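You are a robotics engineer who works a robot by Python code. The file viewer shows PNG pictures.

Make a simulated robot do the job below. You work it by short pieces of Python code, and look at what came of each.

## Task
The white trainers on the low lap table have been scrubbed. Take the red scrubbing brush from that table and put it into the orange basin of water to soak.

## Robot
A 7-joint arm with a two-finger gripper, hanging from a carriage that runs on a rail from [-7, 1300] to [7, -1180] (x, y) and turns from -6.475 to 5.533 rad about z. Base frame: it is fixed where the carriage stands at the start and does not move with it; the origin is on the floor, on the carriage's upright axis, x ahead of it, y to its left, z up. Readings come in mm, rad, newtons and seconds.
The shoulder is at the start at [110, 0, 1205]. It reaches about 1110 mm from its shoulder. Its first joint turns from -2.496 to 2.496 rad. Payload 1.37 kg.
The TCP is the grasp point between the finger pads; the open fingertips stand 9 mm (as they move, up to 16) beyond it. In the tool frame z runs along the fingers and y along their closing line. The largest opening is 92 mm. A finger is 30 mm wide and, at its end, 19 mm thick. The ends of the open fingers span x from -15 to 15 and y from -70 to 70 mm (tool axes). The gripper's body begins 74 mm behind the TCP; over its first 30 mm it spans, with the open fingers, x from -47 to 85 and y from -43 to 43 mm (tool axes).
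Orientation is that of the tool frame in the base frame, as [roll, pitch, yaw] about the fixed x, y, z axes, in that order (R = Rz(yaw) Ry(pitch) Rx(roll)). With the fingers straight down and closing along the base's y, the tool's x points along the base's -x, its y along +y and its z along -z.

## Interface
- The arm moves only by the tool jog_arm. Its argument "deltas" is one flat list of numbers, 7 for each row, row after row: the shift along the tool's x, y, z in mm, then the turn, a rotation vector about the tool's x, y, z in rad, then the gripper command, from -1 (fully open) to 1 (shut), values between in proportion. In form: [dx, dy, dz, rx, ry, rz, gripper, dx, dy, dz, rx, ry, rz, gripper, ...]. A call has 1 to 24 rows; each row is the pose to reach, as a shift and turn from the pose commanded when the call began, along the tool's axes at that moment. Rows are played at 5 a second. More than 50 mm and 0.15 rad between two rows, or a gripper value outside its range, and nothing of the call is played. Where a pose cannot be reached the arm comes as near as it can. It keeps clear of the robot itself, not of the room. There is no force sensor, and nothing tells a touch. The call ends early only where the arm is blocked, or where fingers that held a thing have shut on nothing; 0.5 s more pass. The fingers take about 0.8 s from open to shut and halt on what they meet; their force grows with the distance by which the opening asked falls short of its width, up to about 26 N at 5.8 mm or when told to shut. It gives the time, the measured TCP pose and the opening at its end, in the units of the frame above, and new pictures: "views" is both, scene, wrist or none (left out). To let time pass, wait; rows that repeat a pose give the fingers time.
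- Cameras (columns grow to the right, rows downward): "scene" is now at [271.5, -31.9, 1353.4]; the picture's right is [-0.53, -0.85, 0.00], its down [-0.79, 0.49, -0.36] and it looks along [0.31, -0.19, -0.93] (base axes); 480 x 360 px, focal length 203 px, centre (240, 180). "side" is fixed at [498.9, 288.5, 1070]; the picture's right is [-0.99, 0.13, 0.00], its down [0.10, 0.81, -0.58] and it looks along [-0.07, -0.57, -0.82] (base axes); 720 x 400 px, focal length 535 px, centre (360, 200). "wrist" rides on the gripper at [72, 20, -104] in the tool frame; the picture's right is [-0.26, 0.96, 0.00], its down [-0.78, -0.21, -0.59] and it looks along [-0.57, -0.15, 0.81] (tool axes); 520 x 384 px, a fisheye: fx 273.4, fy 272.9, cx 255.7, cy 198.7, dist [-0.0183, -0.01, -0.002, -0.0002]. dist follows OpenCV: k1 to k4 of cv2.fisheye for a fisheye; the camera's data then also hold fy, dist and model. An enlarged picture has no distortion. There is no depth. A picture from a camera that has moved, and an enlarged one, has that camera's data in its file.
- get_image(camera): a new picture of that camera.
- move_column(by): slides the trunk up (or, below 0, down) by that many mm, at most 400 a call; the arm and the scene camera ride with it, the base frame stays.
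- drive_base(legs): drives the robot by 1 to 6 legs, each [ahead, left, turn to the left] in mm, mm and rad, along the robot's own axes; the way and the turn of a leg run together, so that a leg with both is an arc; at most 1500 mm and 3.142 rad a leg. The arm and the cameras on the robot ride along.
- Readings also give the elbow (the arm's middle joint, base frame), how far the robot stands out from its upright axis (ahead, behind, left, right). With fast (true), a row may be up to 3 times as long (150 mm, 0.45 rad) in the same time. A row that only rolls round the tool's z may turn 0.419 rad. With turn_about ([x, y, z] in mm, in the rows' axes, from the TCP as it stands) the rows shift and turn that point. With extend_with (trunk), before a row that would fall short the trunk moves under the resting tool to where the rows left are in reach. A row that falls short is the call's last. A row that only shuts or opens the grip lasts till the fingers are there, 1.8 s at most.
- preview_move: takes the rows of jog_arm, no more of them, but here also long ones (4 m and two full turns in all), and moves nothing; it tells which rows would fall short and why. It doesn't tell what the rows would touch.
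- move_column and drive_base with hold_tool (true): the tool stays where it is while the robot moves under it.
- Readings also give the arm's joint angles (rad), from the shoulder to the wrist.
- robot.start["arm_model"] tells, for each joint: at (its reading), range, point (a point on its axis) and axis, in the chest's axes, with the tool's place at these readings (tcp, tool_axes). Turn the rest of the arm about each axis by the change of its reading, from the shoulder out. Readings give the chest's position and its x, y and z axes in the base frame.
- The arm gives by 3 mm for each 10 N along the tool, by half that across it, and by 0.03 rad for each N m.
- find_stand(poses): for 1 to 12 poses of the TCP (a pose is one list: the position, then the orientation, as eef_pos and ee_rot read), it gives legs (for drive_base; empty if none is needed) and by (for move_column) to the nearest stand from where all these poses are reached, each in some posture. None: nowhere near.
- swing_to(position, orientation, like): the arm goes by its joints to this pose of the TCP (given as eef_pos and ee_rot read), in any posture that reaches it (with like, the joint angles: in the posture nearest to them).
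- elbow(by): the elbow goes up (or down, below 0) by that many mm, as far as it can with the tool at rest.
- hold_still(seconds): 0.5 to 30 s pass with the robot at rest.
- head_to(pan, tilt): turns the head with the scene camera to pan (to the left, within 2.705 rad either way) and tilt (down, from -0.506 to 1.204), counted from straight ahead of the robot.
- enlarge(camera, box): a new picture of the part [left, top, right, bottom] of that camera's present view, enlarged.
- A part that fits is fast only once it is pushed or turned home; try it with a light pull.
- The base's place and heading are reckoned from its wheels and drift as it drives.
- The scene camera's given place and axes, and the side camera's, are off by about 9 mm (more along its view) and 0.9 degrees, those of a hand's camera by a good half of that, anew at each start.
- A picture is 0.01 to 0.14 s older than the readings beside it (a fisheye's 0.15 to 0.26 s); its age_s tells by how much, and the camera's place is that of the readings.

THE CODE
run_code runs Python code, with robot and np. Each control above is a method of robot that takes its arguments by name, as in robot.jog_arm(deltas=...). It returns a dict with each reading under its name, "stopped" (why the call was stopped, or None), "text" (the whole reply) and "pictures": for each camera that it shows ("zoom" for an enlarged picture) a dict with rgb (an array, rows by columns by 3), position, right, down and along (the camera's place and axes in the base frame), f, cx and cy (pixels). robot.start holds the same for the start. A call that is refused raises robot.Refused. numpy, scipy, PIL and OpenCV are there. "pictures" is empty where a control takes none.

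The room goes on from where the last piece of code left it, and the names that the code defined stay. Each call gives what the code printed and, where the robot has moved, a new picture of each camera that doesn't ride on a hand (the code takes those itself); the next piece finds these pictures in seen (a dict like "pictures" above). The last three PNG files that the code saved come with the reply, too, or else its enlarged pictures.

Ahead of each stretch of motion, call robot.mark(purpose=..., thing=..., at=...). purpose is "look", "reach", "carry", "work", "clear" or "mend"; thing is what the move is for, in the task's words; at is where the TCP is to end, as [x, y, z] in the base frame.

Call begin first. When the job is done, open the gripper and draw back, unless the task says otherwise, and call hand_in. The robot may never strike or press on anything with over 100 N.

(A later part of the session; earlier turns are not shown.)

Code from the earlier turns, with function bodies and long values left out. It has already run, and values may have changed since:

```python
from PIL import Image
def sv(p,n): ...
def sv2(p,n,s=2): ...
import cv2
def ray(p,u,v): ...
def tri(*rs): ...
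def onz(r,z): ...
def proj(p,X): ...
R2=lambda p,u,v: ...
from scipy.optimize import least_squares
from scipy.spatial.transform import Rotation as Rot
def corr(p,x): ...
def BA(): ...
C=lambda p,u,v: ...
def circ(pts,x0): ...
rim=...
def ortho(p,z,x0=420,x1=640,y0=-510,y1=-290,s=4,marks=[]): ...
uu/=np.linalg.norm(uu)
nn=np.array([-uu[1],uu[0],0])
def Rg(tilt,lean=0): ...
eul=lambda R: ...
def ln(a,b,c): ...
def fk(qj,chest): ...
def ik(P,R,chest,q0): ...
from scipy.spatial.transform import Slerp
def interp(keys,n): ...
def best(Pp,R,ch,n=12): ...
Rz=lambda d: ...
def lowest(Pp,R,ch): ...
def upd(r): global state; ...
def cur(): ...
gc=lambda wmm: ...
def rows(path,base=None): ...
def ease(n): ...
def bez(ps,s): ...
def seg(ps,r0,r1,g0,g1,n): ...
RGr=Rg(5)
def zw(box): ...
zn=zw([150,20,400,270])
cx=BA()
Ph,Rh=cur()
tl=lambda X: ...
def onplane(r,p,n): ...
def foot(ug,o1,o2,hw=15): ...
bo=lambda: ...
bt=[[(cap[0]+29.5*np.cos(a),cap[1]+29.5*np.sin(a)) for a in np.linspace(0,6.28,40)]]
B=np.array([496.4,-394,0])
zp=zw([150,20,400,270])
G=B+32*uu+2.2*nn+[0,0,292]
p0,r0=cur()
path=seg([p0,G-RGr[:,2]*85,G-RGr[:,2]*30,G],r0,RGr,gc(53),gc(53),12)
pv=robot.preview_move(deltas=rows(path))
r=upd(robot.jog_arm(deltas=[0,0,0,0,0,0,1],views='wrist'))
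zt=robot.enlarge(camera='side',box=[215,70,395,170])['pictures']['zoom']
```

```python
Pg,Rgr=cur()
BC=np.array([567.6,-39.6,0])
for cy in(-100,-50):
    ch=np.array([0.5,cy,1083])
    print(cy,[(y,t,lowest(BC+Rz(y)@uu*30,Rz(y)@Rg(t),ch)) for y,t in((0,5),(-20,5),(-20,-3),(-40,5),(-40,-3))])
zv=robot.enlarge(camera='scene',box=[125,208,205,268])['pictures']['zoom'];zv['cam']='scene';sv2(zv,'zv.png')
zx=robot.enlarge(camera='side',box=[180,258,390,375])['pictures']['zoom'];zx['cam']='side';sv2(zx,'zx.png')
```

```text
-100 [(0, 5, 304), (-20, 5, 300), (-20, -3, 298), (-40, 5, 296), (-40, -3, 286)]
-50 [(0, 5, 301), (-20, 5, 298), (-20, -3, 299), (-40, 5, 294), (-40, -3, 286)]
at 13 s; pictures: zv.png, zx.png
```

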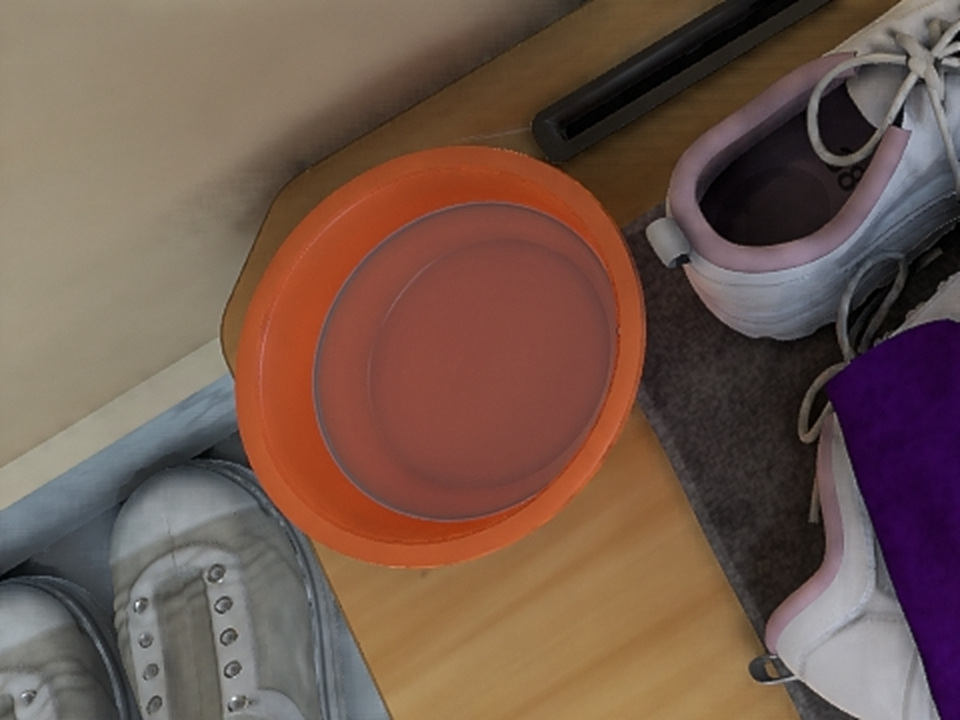

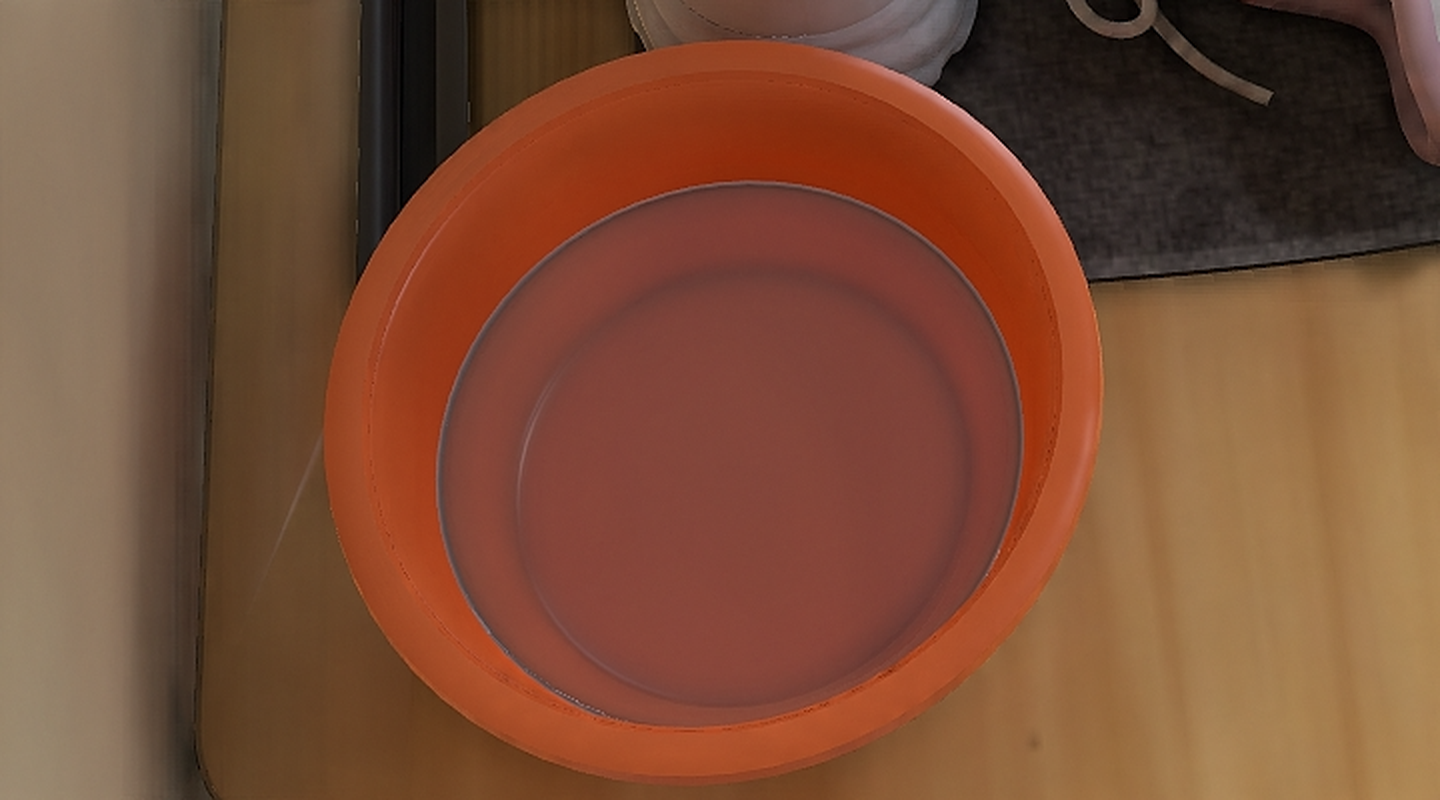

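```python
for cy in(-273,-80):
    ch=np.array([1.7,cy,1083])
    print(cy,[(y,t,lowest(BC+Rz(y)@uu*26,Rz(y)@Rg(t),ch)) for y,t in((0,17),(45,17),(70,17),(90,17),(90,20))])
for y in(70,90):
  for z in(312,302,292):
    Pp=BC+Rz(y)@uu*26+[0,0,z];Rp=Rz(y)@Rg(17)
    print(y,z,robot.preview_move(deltas=rows([(Pg+[0,0,140],Rgr,1),(Pp+[0,0,130],Rp,1),(Pp,Rp,1)]))['text'])
```

```text
-273 [(0, 17, 370), (45, 17, 340), (70, 17, 328), (90, 17, 325), (90, 20, 318)]
-80 [(0, 17, 300), (45, 17, 280), (70, 17, 277), (90, 17, 279), (90, 20, 274)]
70 312 every row is in reach
70 302 every row is in reach
70 292 every row is in reach
90 312 every row is in reach
90 302 every row is in reach
90 292 every row is in reach
at 13 s; pictures: scene, side
```

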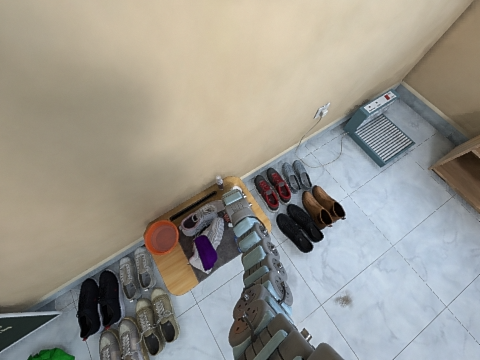

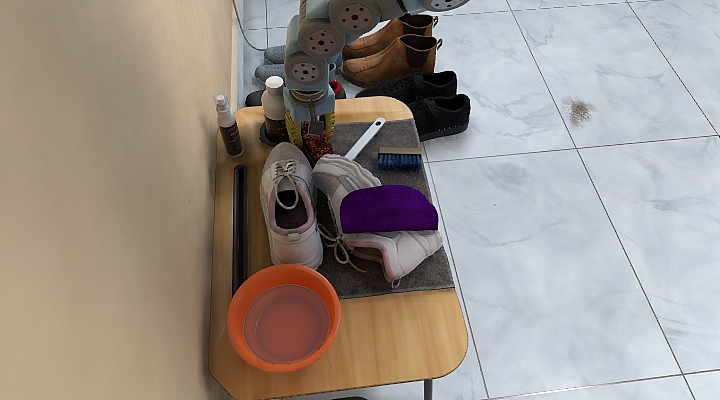

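```python
for y,z in((45,300),(45,290),(60,290),(60,280),(70,280),(70,270)):
    Pp=BC+Rz(y)@uu*26+[0,0,z];Rp=Rz(y)@Rg(17)
    print(y,z,robot.preview_move(deltas=rows([(Pg+[0,0,140],Rgr,1),(Pp+[0,0,130],Rp,1),(Pp,Rp,1)]))['text'][:150])
YAW=65
Rp=Rz(YAW)@Rg(17);ub=Rz(YAW)@uu
Hb=BC+ub*26+[0,0,415]
lift=[(Pg+np.array(d),Rgr,1) for d in([0,-1,4],[-.5,-3,13],[-1.5,-4,28],[-3,-4,48],[-3,-4,72],[-3,-2,98])]
L=lift[-1][0]
n=17;s=np.linspace(0,1,n+1)[1:]
sp=0.6*s+1.7*s**2-1.3*s**3
sl=Slerp([0,1],Rot.from_matrix([Rgr,Rp]))
path=lift+[(bez([L,L+[0,15,110],Hb+[-10,-50,80],Hb],a),sl(min(b,1)).as_matrix(),1) for a,b in zip(sp,ease(n))]
box=np.array([B+uu*a+nn*b+[0,0,z] for a in(-54,54) for b in(-20,20) for z in(274,314)]);boxT=(box-Pg)@Rgr
pp,rr=Pg,Rgr
for p,r,g in path:
    c=p+boxT@r.T
    print(p.round(),round(np.linalg.norm(p-pp)),round(Rot.from_matrix(rr.T@r).magnitude(),3),c[c[:,2].argmin()].round());pp,rr=p,r
print(robot.preview_move(deltas=rows(path))['text'])
```

```text
45 300 every row is in reach
45 290 every row is in reach
60 290 every row is in reach
60 280 every row is in reach
70 280 every row is in reach
70 270 would fall short: row 3 (row 3: the arm is stretched; short by 7.0 mm and 0.0 rad; no clear posture reaches the last pose from here; with extend_with 
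[ 508. -425.  295.] 4 0.0 [ 460. -351.  278.]
[ 508. -427.  304.] 9 0.0 [ 459. -353.  287.]
[ 506. -428.  319.] 15 0.0 [ 458. -354.  302.]
[ 505. -428.  339.] 20 0.0 [ 457. -354.  322.]
[ 505. -428.  363.] 24 0.0 [ 457. -354.  346.]
[ 505. -426.  389.] 26 0.0 [ 457. -352.  372.]
[ 505. -423.  402.] 13 0.031 [ 455. -350.  384.]
[ 507. -415.  416.] 17 0.045 [ 453. -344.  398.]
[ 510. -401.  431.] 21 0.057 [ 453. -333.  412.]
[ 515. -379.  445.] 26 0.067 [ 453. -316.  425.]
[ 521. -350.  457.] 32 0.075 [ 456. -292.  435.]
[ 529. -316.  466.] 37 0.081 [ 460. -263.  443.]
[ 539. -276.  471.] 41 0.086 [ 465. -230.  447.]
[ 548. -235.  473.] 43 0.089 [ 471. -195.  448.]
[ 558. -194.  472.] 42 0.089 [ 478. -161.  445.]
[ 567. -156.  467.] 40 0.089 [ 485. -130.  439.]
[ 575. -122.  460.] 35 0.086 [ 492. -104.  430.]
[582. -95. 452.] 30 0.081 [497. -83. 420.]
[587. -73. 442.] 24 0.075 [502. -69. 410.]
[590. -59. 433.] 18 0.067 [506. -60. 399.]
[592. -49. 424.] 13 0.057 [508. -55. 390.]
[593. -44. 418.] 8 0.045 [510. -54. 384.]
[593. -42. 415.] 4 0.031 [511. -55. 380.]
every row is in reach
at 13 s; pictures: scene, side
```

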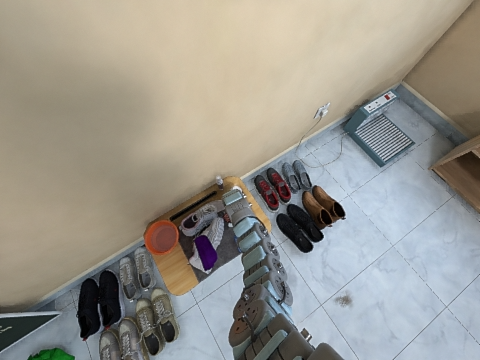

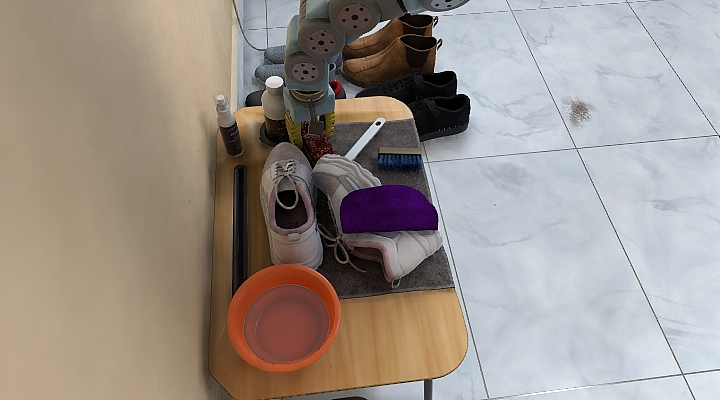

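```python
YAW=55
Rp=Rz(YAW)@Rg(17);ub=Rz(YAW)@uu;nb=Rz(YAW)@nn
Hb=BC+ub*26+[0,0,405]
L=Pg+[-3,-4,80]
d1=[bez([Pg,Pg+[-.5,-4,15],Pg+[-3,-4,40],L],a) for a in np.linspace(0,1,60)]
d2=[bez([L,L+[0,0,140],Hb+[-5,-35,100],Hb],a) for a in np.linspace(0,1,200)[1:]]
D=np.array(d1+d2);S=np.r_[0,np.cumsum(np.linalg.norm(np.diff(D,axis=0),axis=1))]
v=np.sin(np.pi*(np.arange(24)+.6)/24.2)**0.85;ss=np.cumsum(v)/v.sum()*S[-1]
sl=Slerp([0,1],Rot.from_matrix([Rgr,Rp]))
path=[]
for a in ss:
    b=float(np.clip((a-95)/(S[-1]-95),0,1));b=.5*b+.5*(3*b*b-2*b**3)
    path.append((np.array([np.interp(a,S,D[:,k]) for k in range(3)]),sl(min(b,1)).as_matrix(),1))
print([tuple((p+boxT@r.T)[(p+boxT@r.T)[:,2].argmin()].round()[1:].astype(int).tolist()) for p,r,g in path])
pv=robot.preview_move(deltas=rows(path));print(pv['text'])
if 'every row' in pv['text']:
    robot.mark(purpose='carry',thing='red scrubbing brush',at=[float(v) for v in Hb])
    r=upd(robot.jog_arm(deltas=rows(path),views='wrist'))
    w2=r['pictures']['wrist'];w2['cam']='wrist';w2['Rt']=cur()[1];sv2(w2,'w1.png')
    zt=robot.enlarge(camera='side',box=[150,210,450,377])['pictures']['zoom'];zt['cam']='side';sv2(zt,'zs.png')
    zv=robot.enlarge(camera='scene',box=[110,190,210,265])['pictures']['zoom'];zv['cam']='scene';sv2(zv,'zv.png')
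```

```text
[(-351, 278), (-352, 286), (-353, 300), (-354, 317), (-354, 337), (-353, 361), (-348, 386), (-334, 409), (-313, 426), (-289, 438), (-263, 446), (-237, 450), (-211, 452), (-186, 451), (-161, 447), (-138, 442), (-117, 434), (-97, 425), (-80, 415), (-66, 404), (-55, 392), (-49, 382), (-46, 374), (-45, 370)]
every row is in reach
{'stopped': None, 'clock': 18.5, 'eef_pos': [594.3, -47.2, 405.5], 'ee_rot': [-3.141, 0.293, 2.866], 'gripper_width': 39.2, 'joint angles': [-0.904, 0.103, 0.243, 0.298, 0.208, -0.464, 1.04], 'elbow': [351.2, -165.7, 698.9], 'trunk travel left (down, up)': [-38.0, 543.0], 'robot x, y, heading': [-2.3, -274.0, 0.004]}
at 18 s; pictures: scene, side, w1.png, zs.png, zv.png
```

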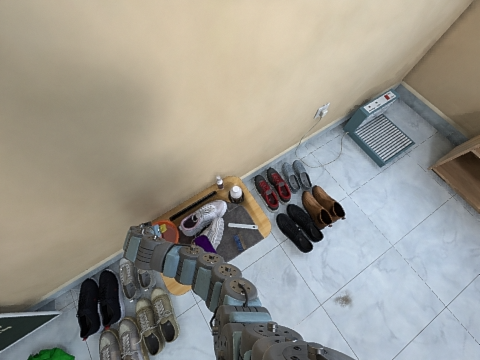

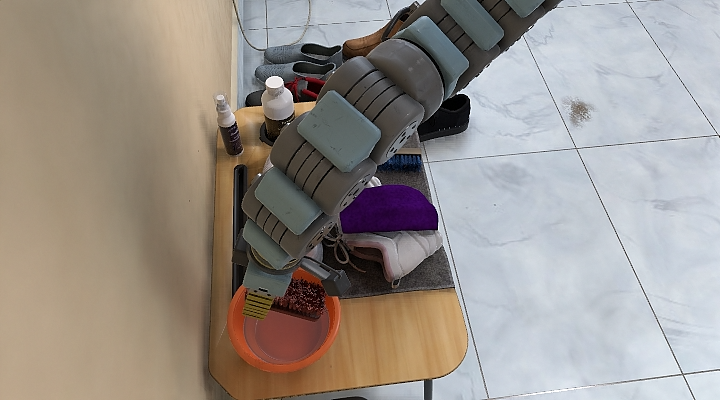

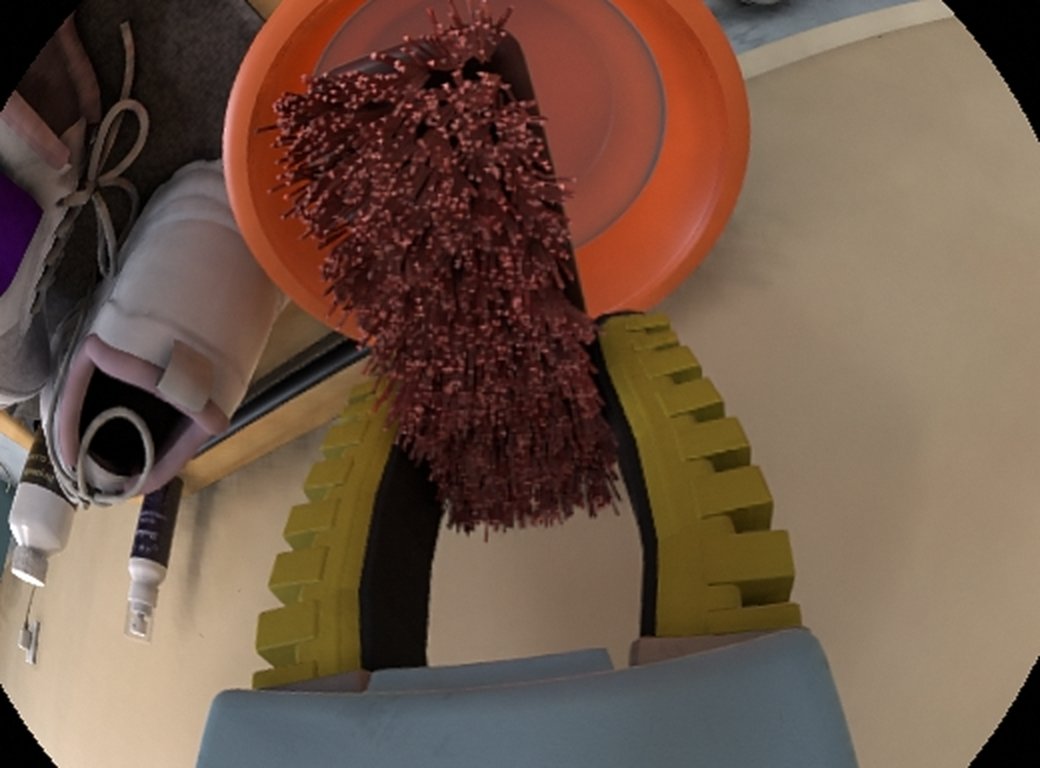

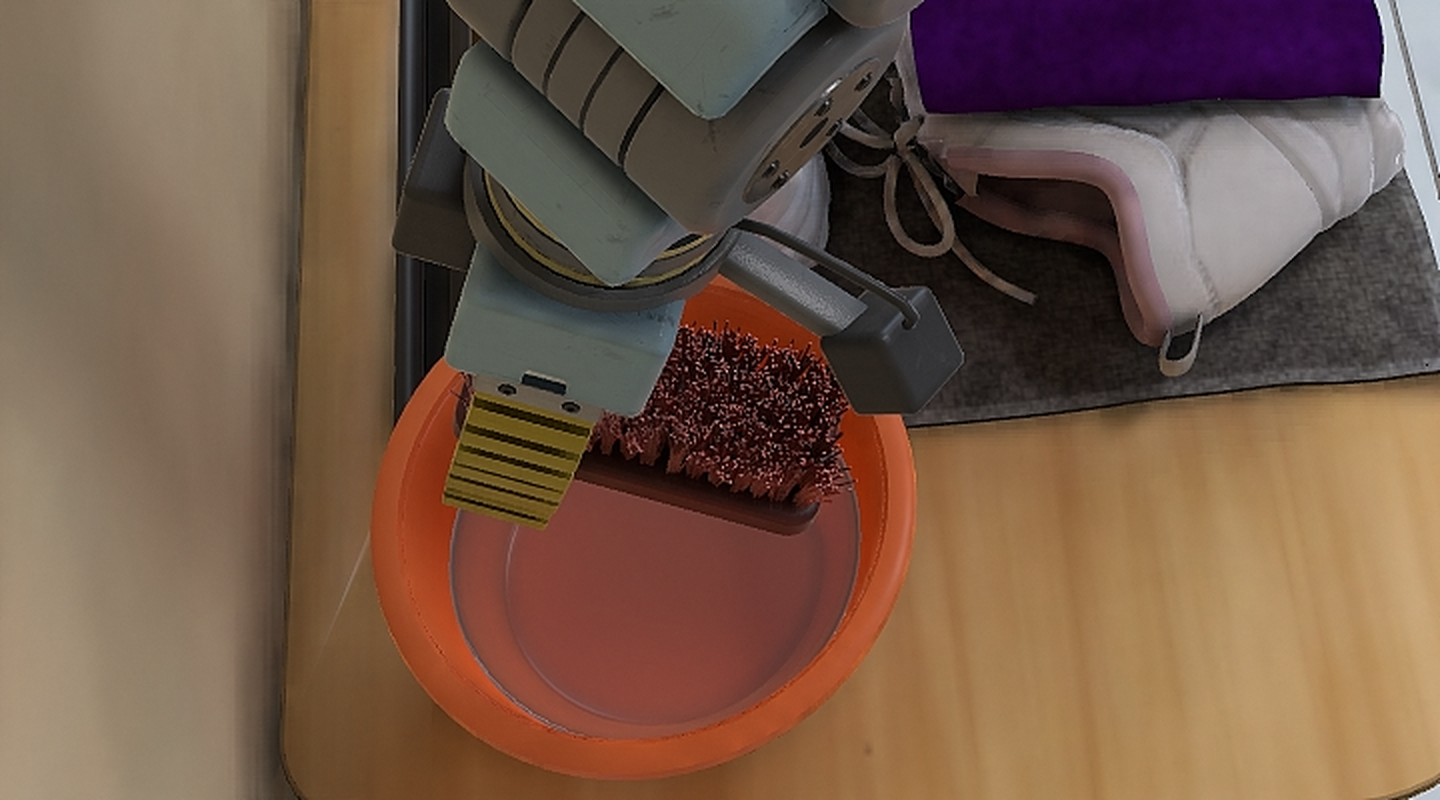

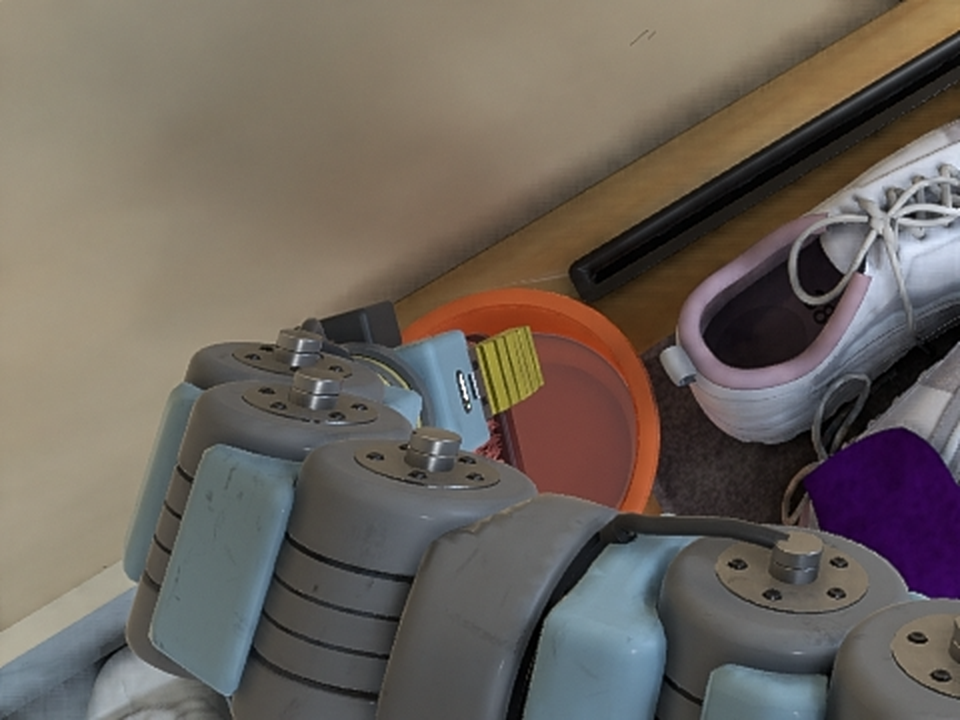

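```python
Pn,Rn=cur()
rimw=[(w2,223,145),(w2,750,130),(w2,281,0),(w2,700,0),(w2,280,290),(w2,690,275),(w2,340,332)]
print('rim',circ(rim+rimw,[560,-50,340,80]))
pts=np.array([onz(C(*o),334)[:2] for o in rimw])
s=least_squares(lambda x:np.linalg.norm(pts-x[:2],axis=1)-x[2],[567,-40,83]);print('wrist only',s.x.round(1),s.fun.round(1))
pts=np.array([onz(C(w2,*o),303)[:2] for o in[(666,110),(640,195),(580,249),(625,15),(320,65),(368,5)]])
s=least_squares(lambda x:np.linalg.norm(pts-x[:2],axis=1)-x[2],[567,-40,83]);print('water wrist only',s.x.round(1),s.fun.round(1))
def rr_(a,b,c): return [(sa*(a-c)+c*np.cos(t),sb*(b-c)+c*np.sin(t)) for sa,sb,t0 in((1,1,0),(-1,1,1),(-1,-1,2),(1,-1,3)) for t in (t0+np.linspace(0,1,5))*np.pi/2]
brT=[np.array([(B+nn*1+uu*a+nn*b+[0,0,z]-Pg)@Rgr for a,b in rr_(54,20,7)]) for z in(274,290,313)]
def fingT(o): return np.array([[x,s*(o/2+y),z] for s in(1,-1) for x in(-15,15) for y,z in((15,11),(18,0),(20,-15),(22,-35))])
q=corr(zt,cx);im=cv2.resize(zt['rgb'],None,fx=2,fy=2,interpolation=cv2.INTER_CUBIC);im=(255*(im/255.)**.7).astype('uint8')
for b in brT[:2]: cv2.polylines(im,[np.array([proj(q,Pn+Rn@x)*2 for x in b]).astype(int)],True,(0,255,0),1)
for x in fingT(40): cv2.circle(im,tuple((proj(q,Pn+Rn@x)*2).astype(int)),3,(0,0,255),-1)
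Image.fromarray(im).save('o1.png')
def clr(Pp,pts):
    X=Pp+pts@Rp.T;X=X[X[:,2]<337]
    return round(float((55+0.3*(X[:,2]-272)-np.linalg.norm(X[:,:2]-BC[:2],axis=1)).min()),1),round(float(X[:,2].min()),1)
for z in(308,312,316):
    for a in(22,24,26,28):
        Pp=BC+ub*a+[0,0,z];print(z,a,clr(Pp,np.vstack(brT)),clr(Pp,fingT(40)),clr(Pp,fingT(47)))
```

```text
rim (array([568.6, -38.1, 337.5,  82.6]), array([-1.6,  1. ,  1.6,  1.8,  2.1,  1.6,  1.1, -1.6, -1.9,  1. , -1.5,
        0.9, -2.4, -2.5,  1.9, -4. ,  1.8, -4.2, -0.2,  0.3,  3.3,  1.5]))
wrist only [574.7 -38.8  84.8] [-0.9  0.1 -0.1  0.6  0.7 -0.7  0.3]
water wrist only [573.6 -36.6  64.3] [-0.1 -0.3  0.2  0.3  0.1 -0.2]
308 22 (-5.3, 273.2) (11.1, 293.1) (8.8, 293.1)
308 24 (-3.3, 273.2) (9.6, 293.1) (7.3, 293.1)
308 26 (-1.4, 273.2) (8.1, 293.1) (5.8, 293.1)
308 28 (0.5, 273.2) (6.5, 293.1) (4.3, 293.1)
312 22 (-4.1, 277.2) (12.3, 297.1) (10.0, 297.1)
312 24 (-2.1, 277.2) (10.8, 297.1) (8.5, 297.1)
312 26 (-0.2, 277.2) (9.3, 297.1) (7.0, 297.1)
312 28 (1.7, 277.2) (7.7, 297.1) (5.5, 297.1)
316 22 (-2.9, 281.2) (13.5, 301.1) (11.2, 301.1)
316 24 (-0.9, 281.2) (12.0, 301.1) (9.7, 301.1)
316 26 (1.0, 281.2) (10.5, 301.1) (8.2, 301.1)
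316 28 (2.9, 281.2) (8.9, 301.1) (6.7, 301.1)
at 18 s; pictures: o1.png
```

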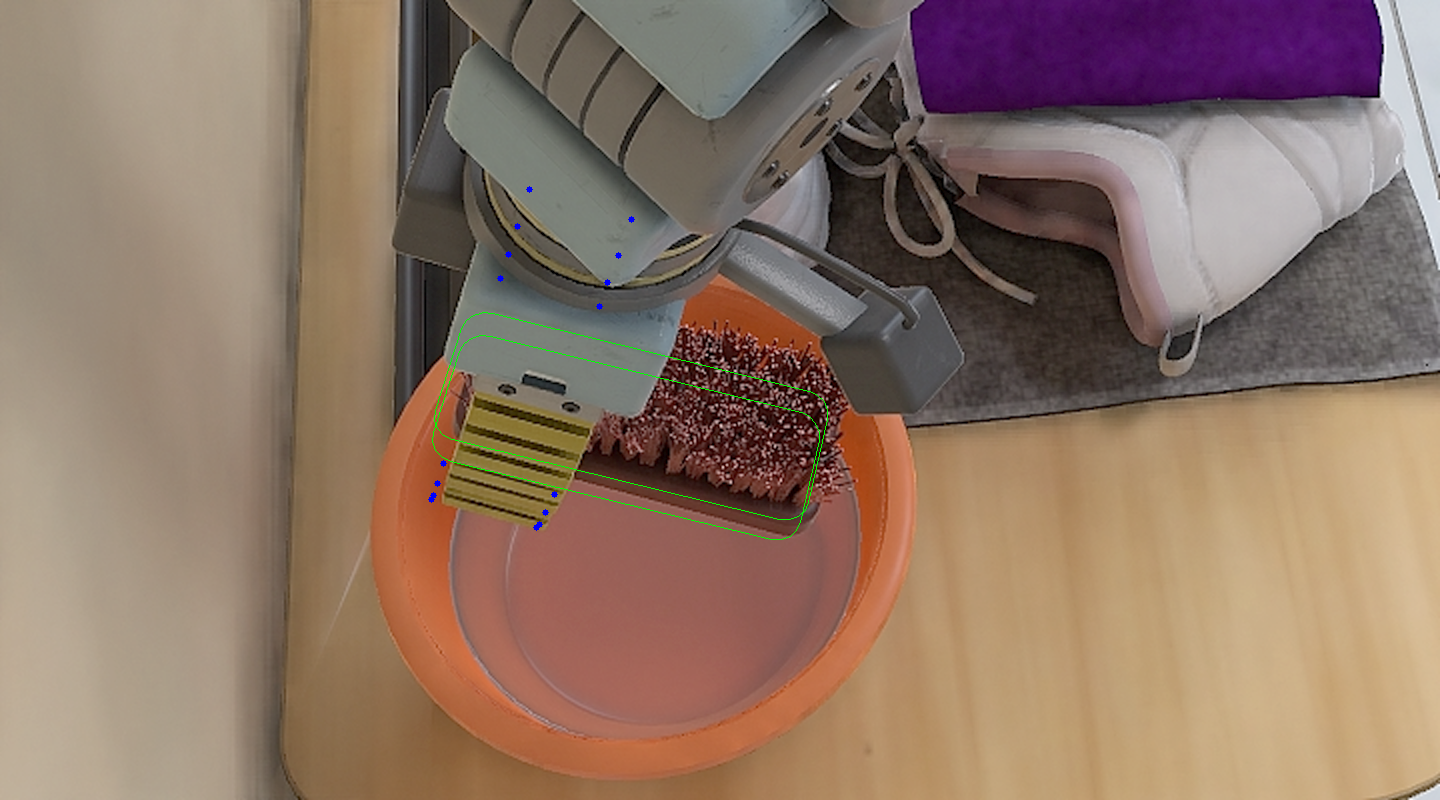

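```python
BC2=np.array([571.8,-38.5,0])
Pp=BC2+ub*29.5+[0,0,312.5]
path=seg([Pn,Pp+[0,0,50],Pp+[0,0,18],Pp],Rn,Rp,1,1,11)
pv=robot.preview_move(deltas=rows(path));print(Pp,pv['text'])
if 'every row' in pv['text']:
    robot.mark(purpose='carry',thing='red scrubbing brush',at=[float(v) for v in Pp])
    r=upd(robot.jog_arm(deltas=rows(path),views='wrist'))
    w3=r['pictures']['wrist'];w3['cam']='wrist';w3['Rt']=cur()[1];sv2(w3,'w1.png')
    zt=robot.enlarge(camera='side',box=[150,210,450,377])['pictures']['zoom'];zt['cam']='side';sv2(zt,'zs.png')
    zv=robot.enlarge(camera='scene',box=[110,190,210,265])['pictures']['zoom'];zv['cam']='scene';sv2(zv,'zv.png')
```

```text
[600.22758997 -46.38175923 312.5       ] every row is in reach
{'stopped': None, 'clock': 21.0, 'eef_pos': [602.3, -43.9, 313.1], 'ee_rot': [-3.139, 0.302, 2.872], 'gripper_width': 39.2, 'joint angles': [-1.0, 0.199, 0.218, 0.08, 0.131, -0.271, 0.962], 'elbow': [370.5, -102.8, 694.3], 'trunk travel left (down, up)': [-38.0, 543.0], 'robot x, y, heading': [-2.3, -274.0, 0.004]}
at 21 s; pictures: scene, side, w1.png, zs.png, zv.png
```

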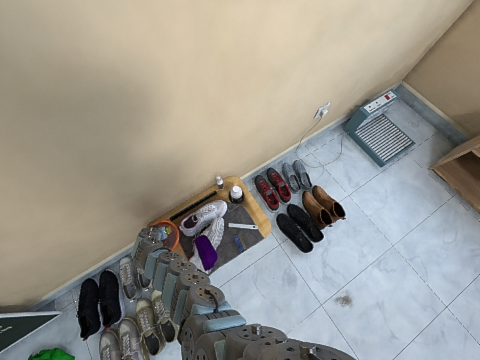

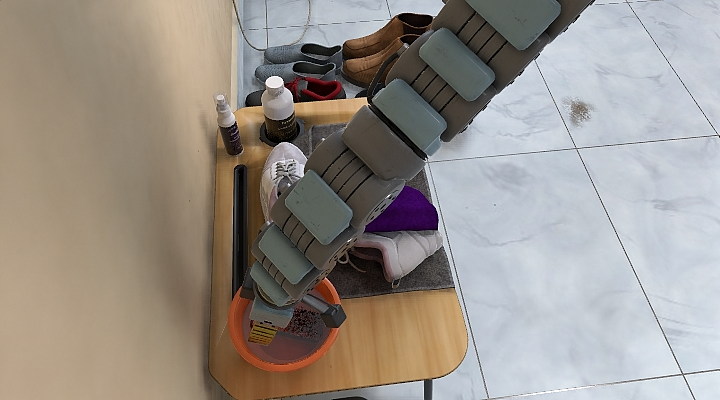

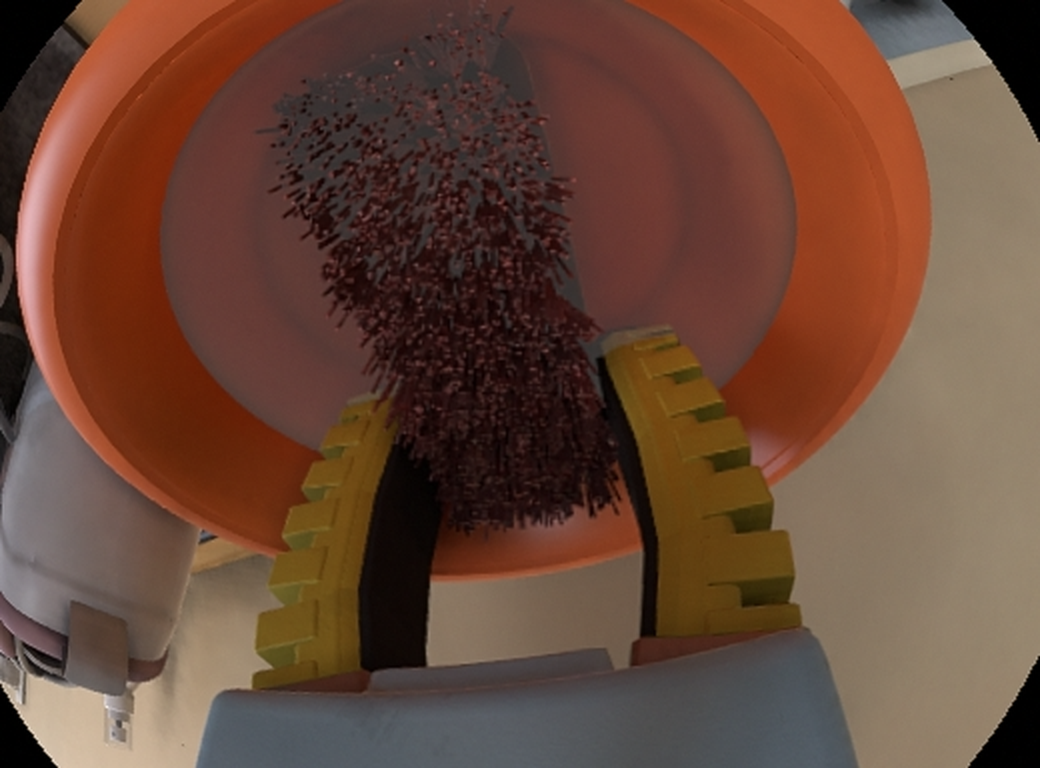

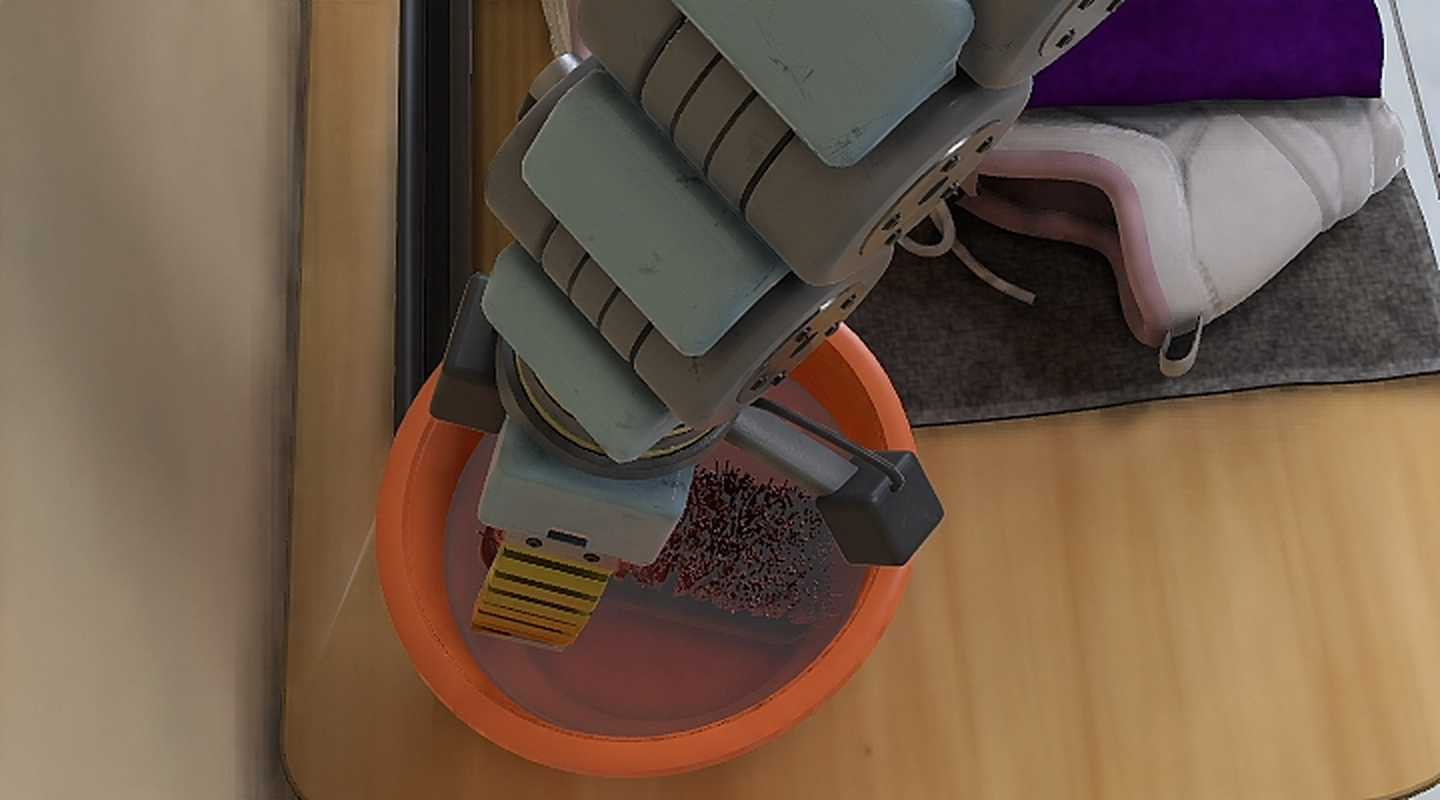

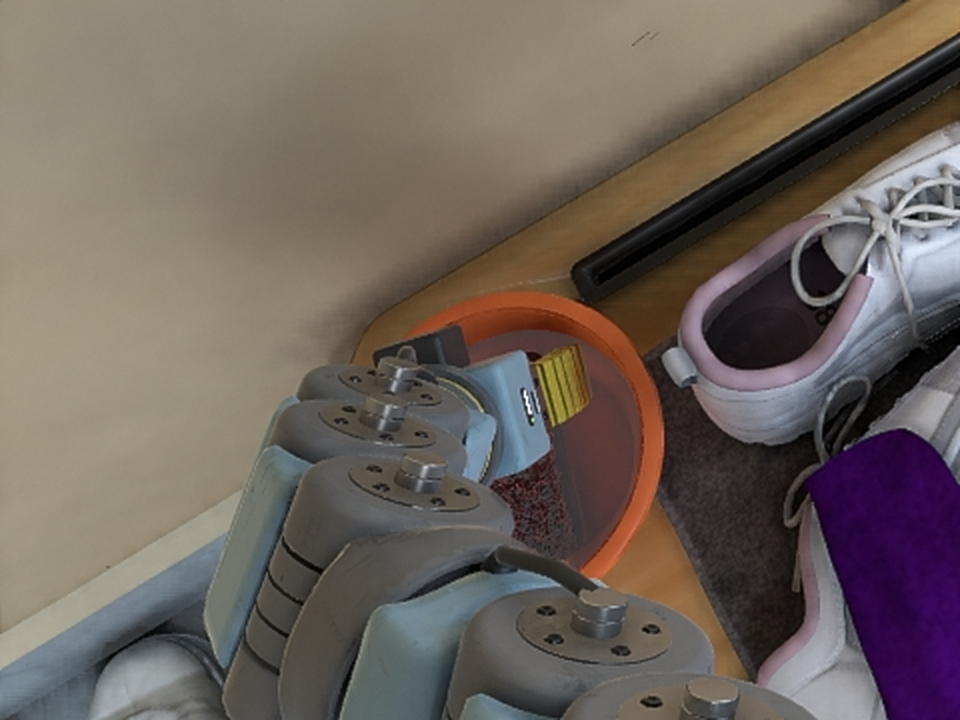

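```python
Pn,Rn=cur()
E=Pn-ub*55+[0,-15,185]
path=[(Pn,Rn,gc(50))]
up=seg([Pn,Pn-ub*14+[0,0,90],E],Rn,Rn,0,0,10)
path+=[(p,r,gc(50+42*float(np.clip((p[2]-365)/80,0,1)))) for p,r,g in up]
pv=robot.preview_move(deltas=rows(path));print(E,pv['text'])
if 'every row' in pv['text']:
    robot.mark(purpose='clear',thing='red scrubbing brush',at=[float(v) for v in E])
    r=upd(robot.jog_arm(deltas=rows(path),views='wrist'))
    sv2(r['pictures']['wrist'],'w1.png')
    zt=robot.enlarge(camera='side',box=[150,210,450,377])['pictures']['zoom'];zt['cam']='side';sv2(zt,'zs.png')
    zv=robot.enlarge(camera='scene',box=[130,170,280,282])['pictures']['zoom'];zv['cam']='scene';sv2(zv,'zv.png')
```

```text
[549.29940853 -44.20519465 498.1       ] every row is in reach
{'stopped': None, 'clock': 23.9, 'eef_pos': [546.7, -47.0, 497.4], 'ee_rot': [3.14, 0.308, 2.875], 'gripper_width': 91.8, 'joint angles': [-0.819, 0.045, 0.274, 0.461, 0.286, -0.606, 1.147], 'elbow': [334.7, -206.0, 717.9], 'trunk travel left (down, up)': [-38.0, 543.0], 'robot x, y, heading': [-2.3, -274.0, 0.004]}
at 25 s; pictures: scene, side, w1.png, zs.png, zv.png
```

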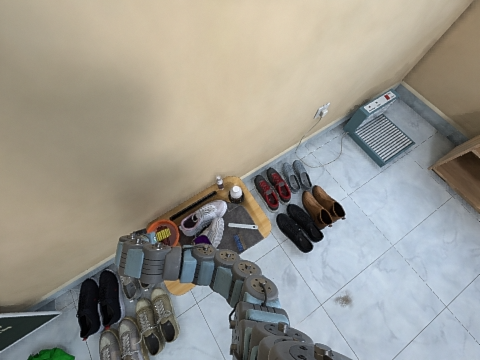

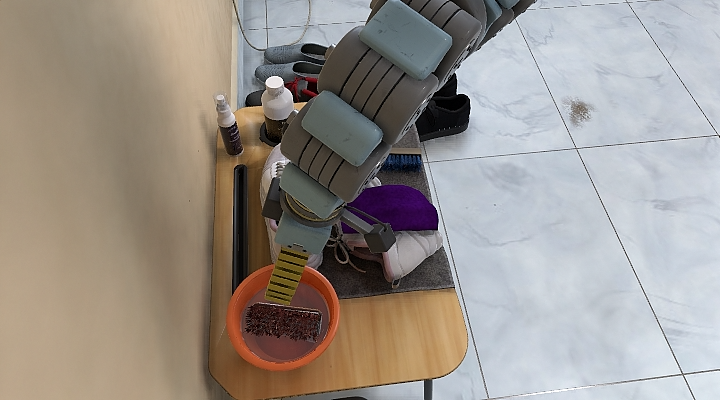

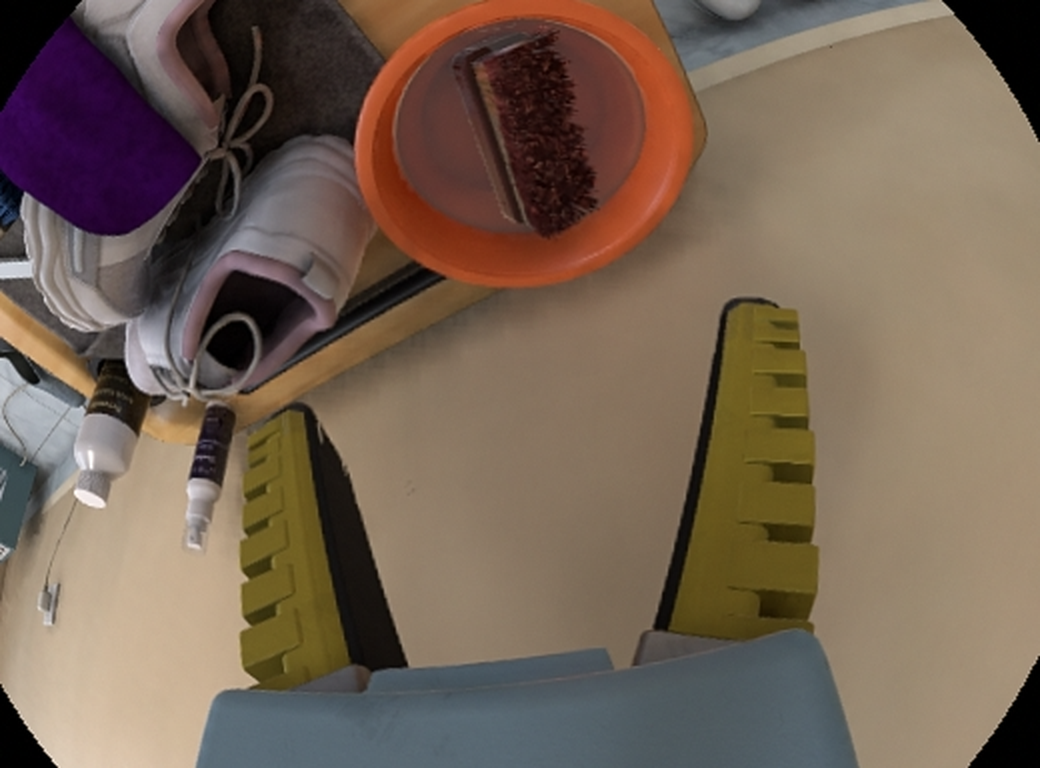

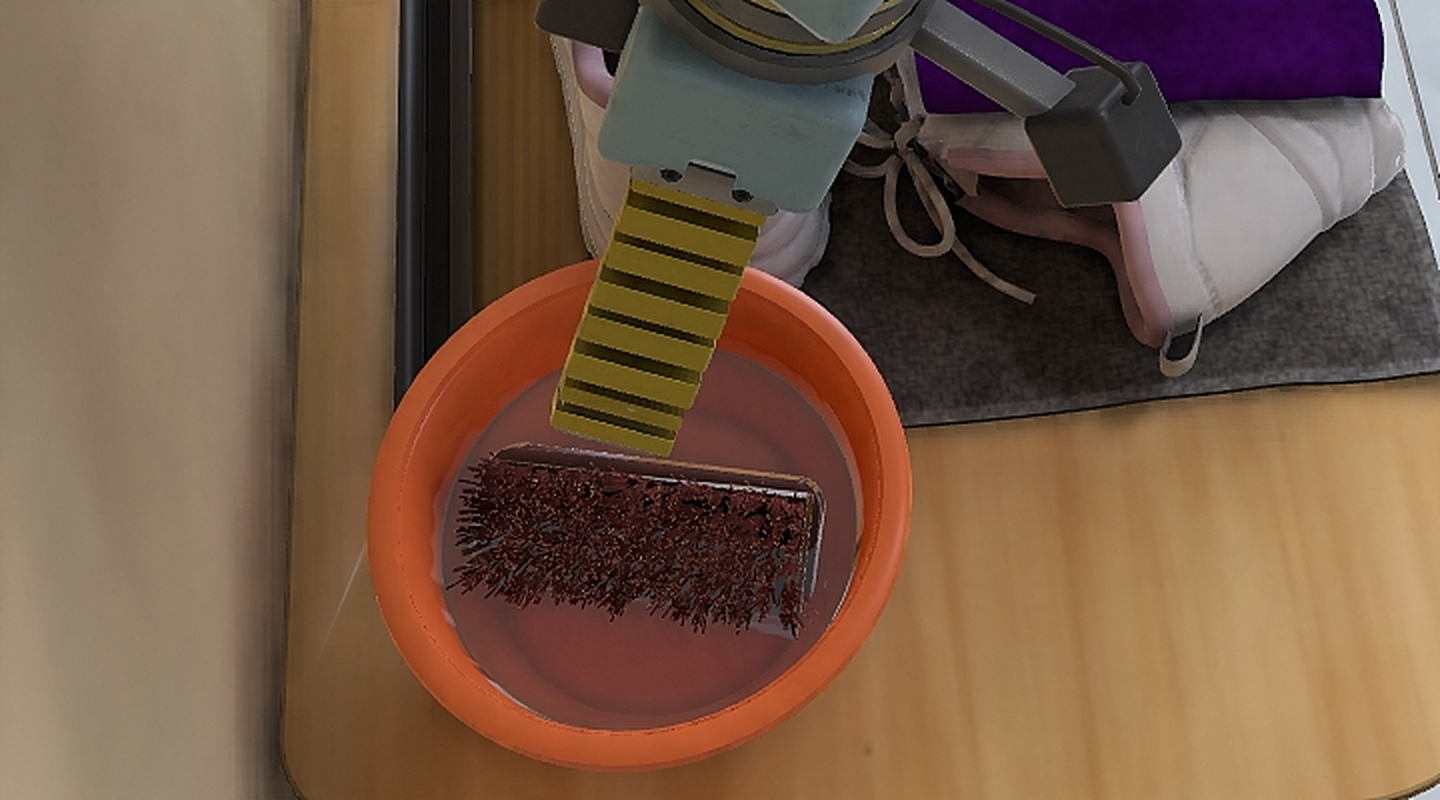

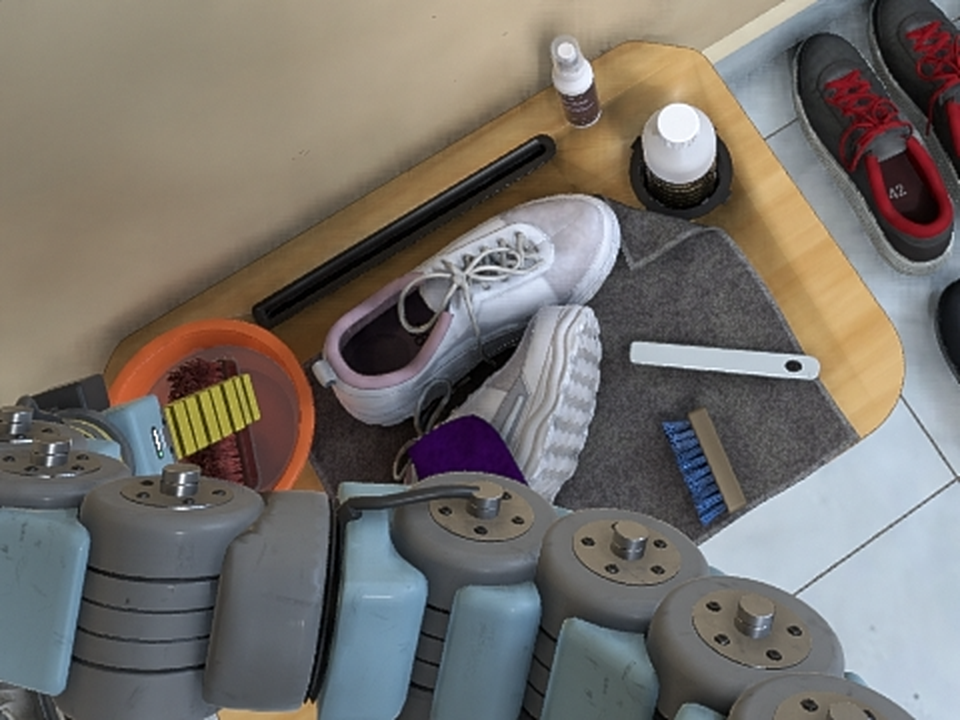

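```python
r=upd(robot.hold_still(seconds=2))
zt=robot.enlarge(camera='side',box=[170,255,410,389])['pictures']['zoom'];sv2(zt,'zs.png')
zq=zw([165,0,360,155]);sv2(zq,'zq.png')
```

```text
{'stopped': None, 'clock': 28.4, 'eef_pos': [546.7, -46.9, 497.4], 'ee_rot': [3.141, 0.305, 2.877], 'gripper_width': 91.8, 'joint angles': [-0.82, 0.045, 0.274, 0.459, 0.286, -0.607, 1.147], 'elbow': [334.7, -206.0, 717.9], 'trunk travel left (down, up)': [-38.0, 543.0], 'robot x, y, heading': [-2.3, -274.0, 0.004]}
at 29 s; pictures: scene, side, zs.png, zq.png
```

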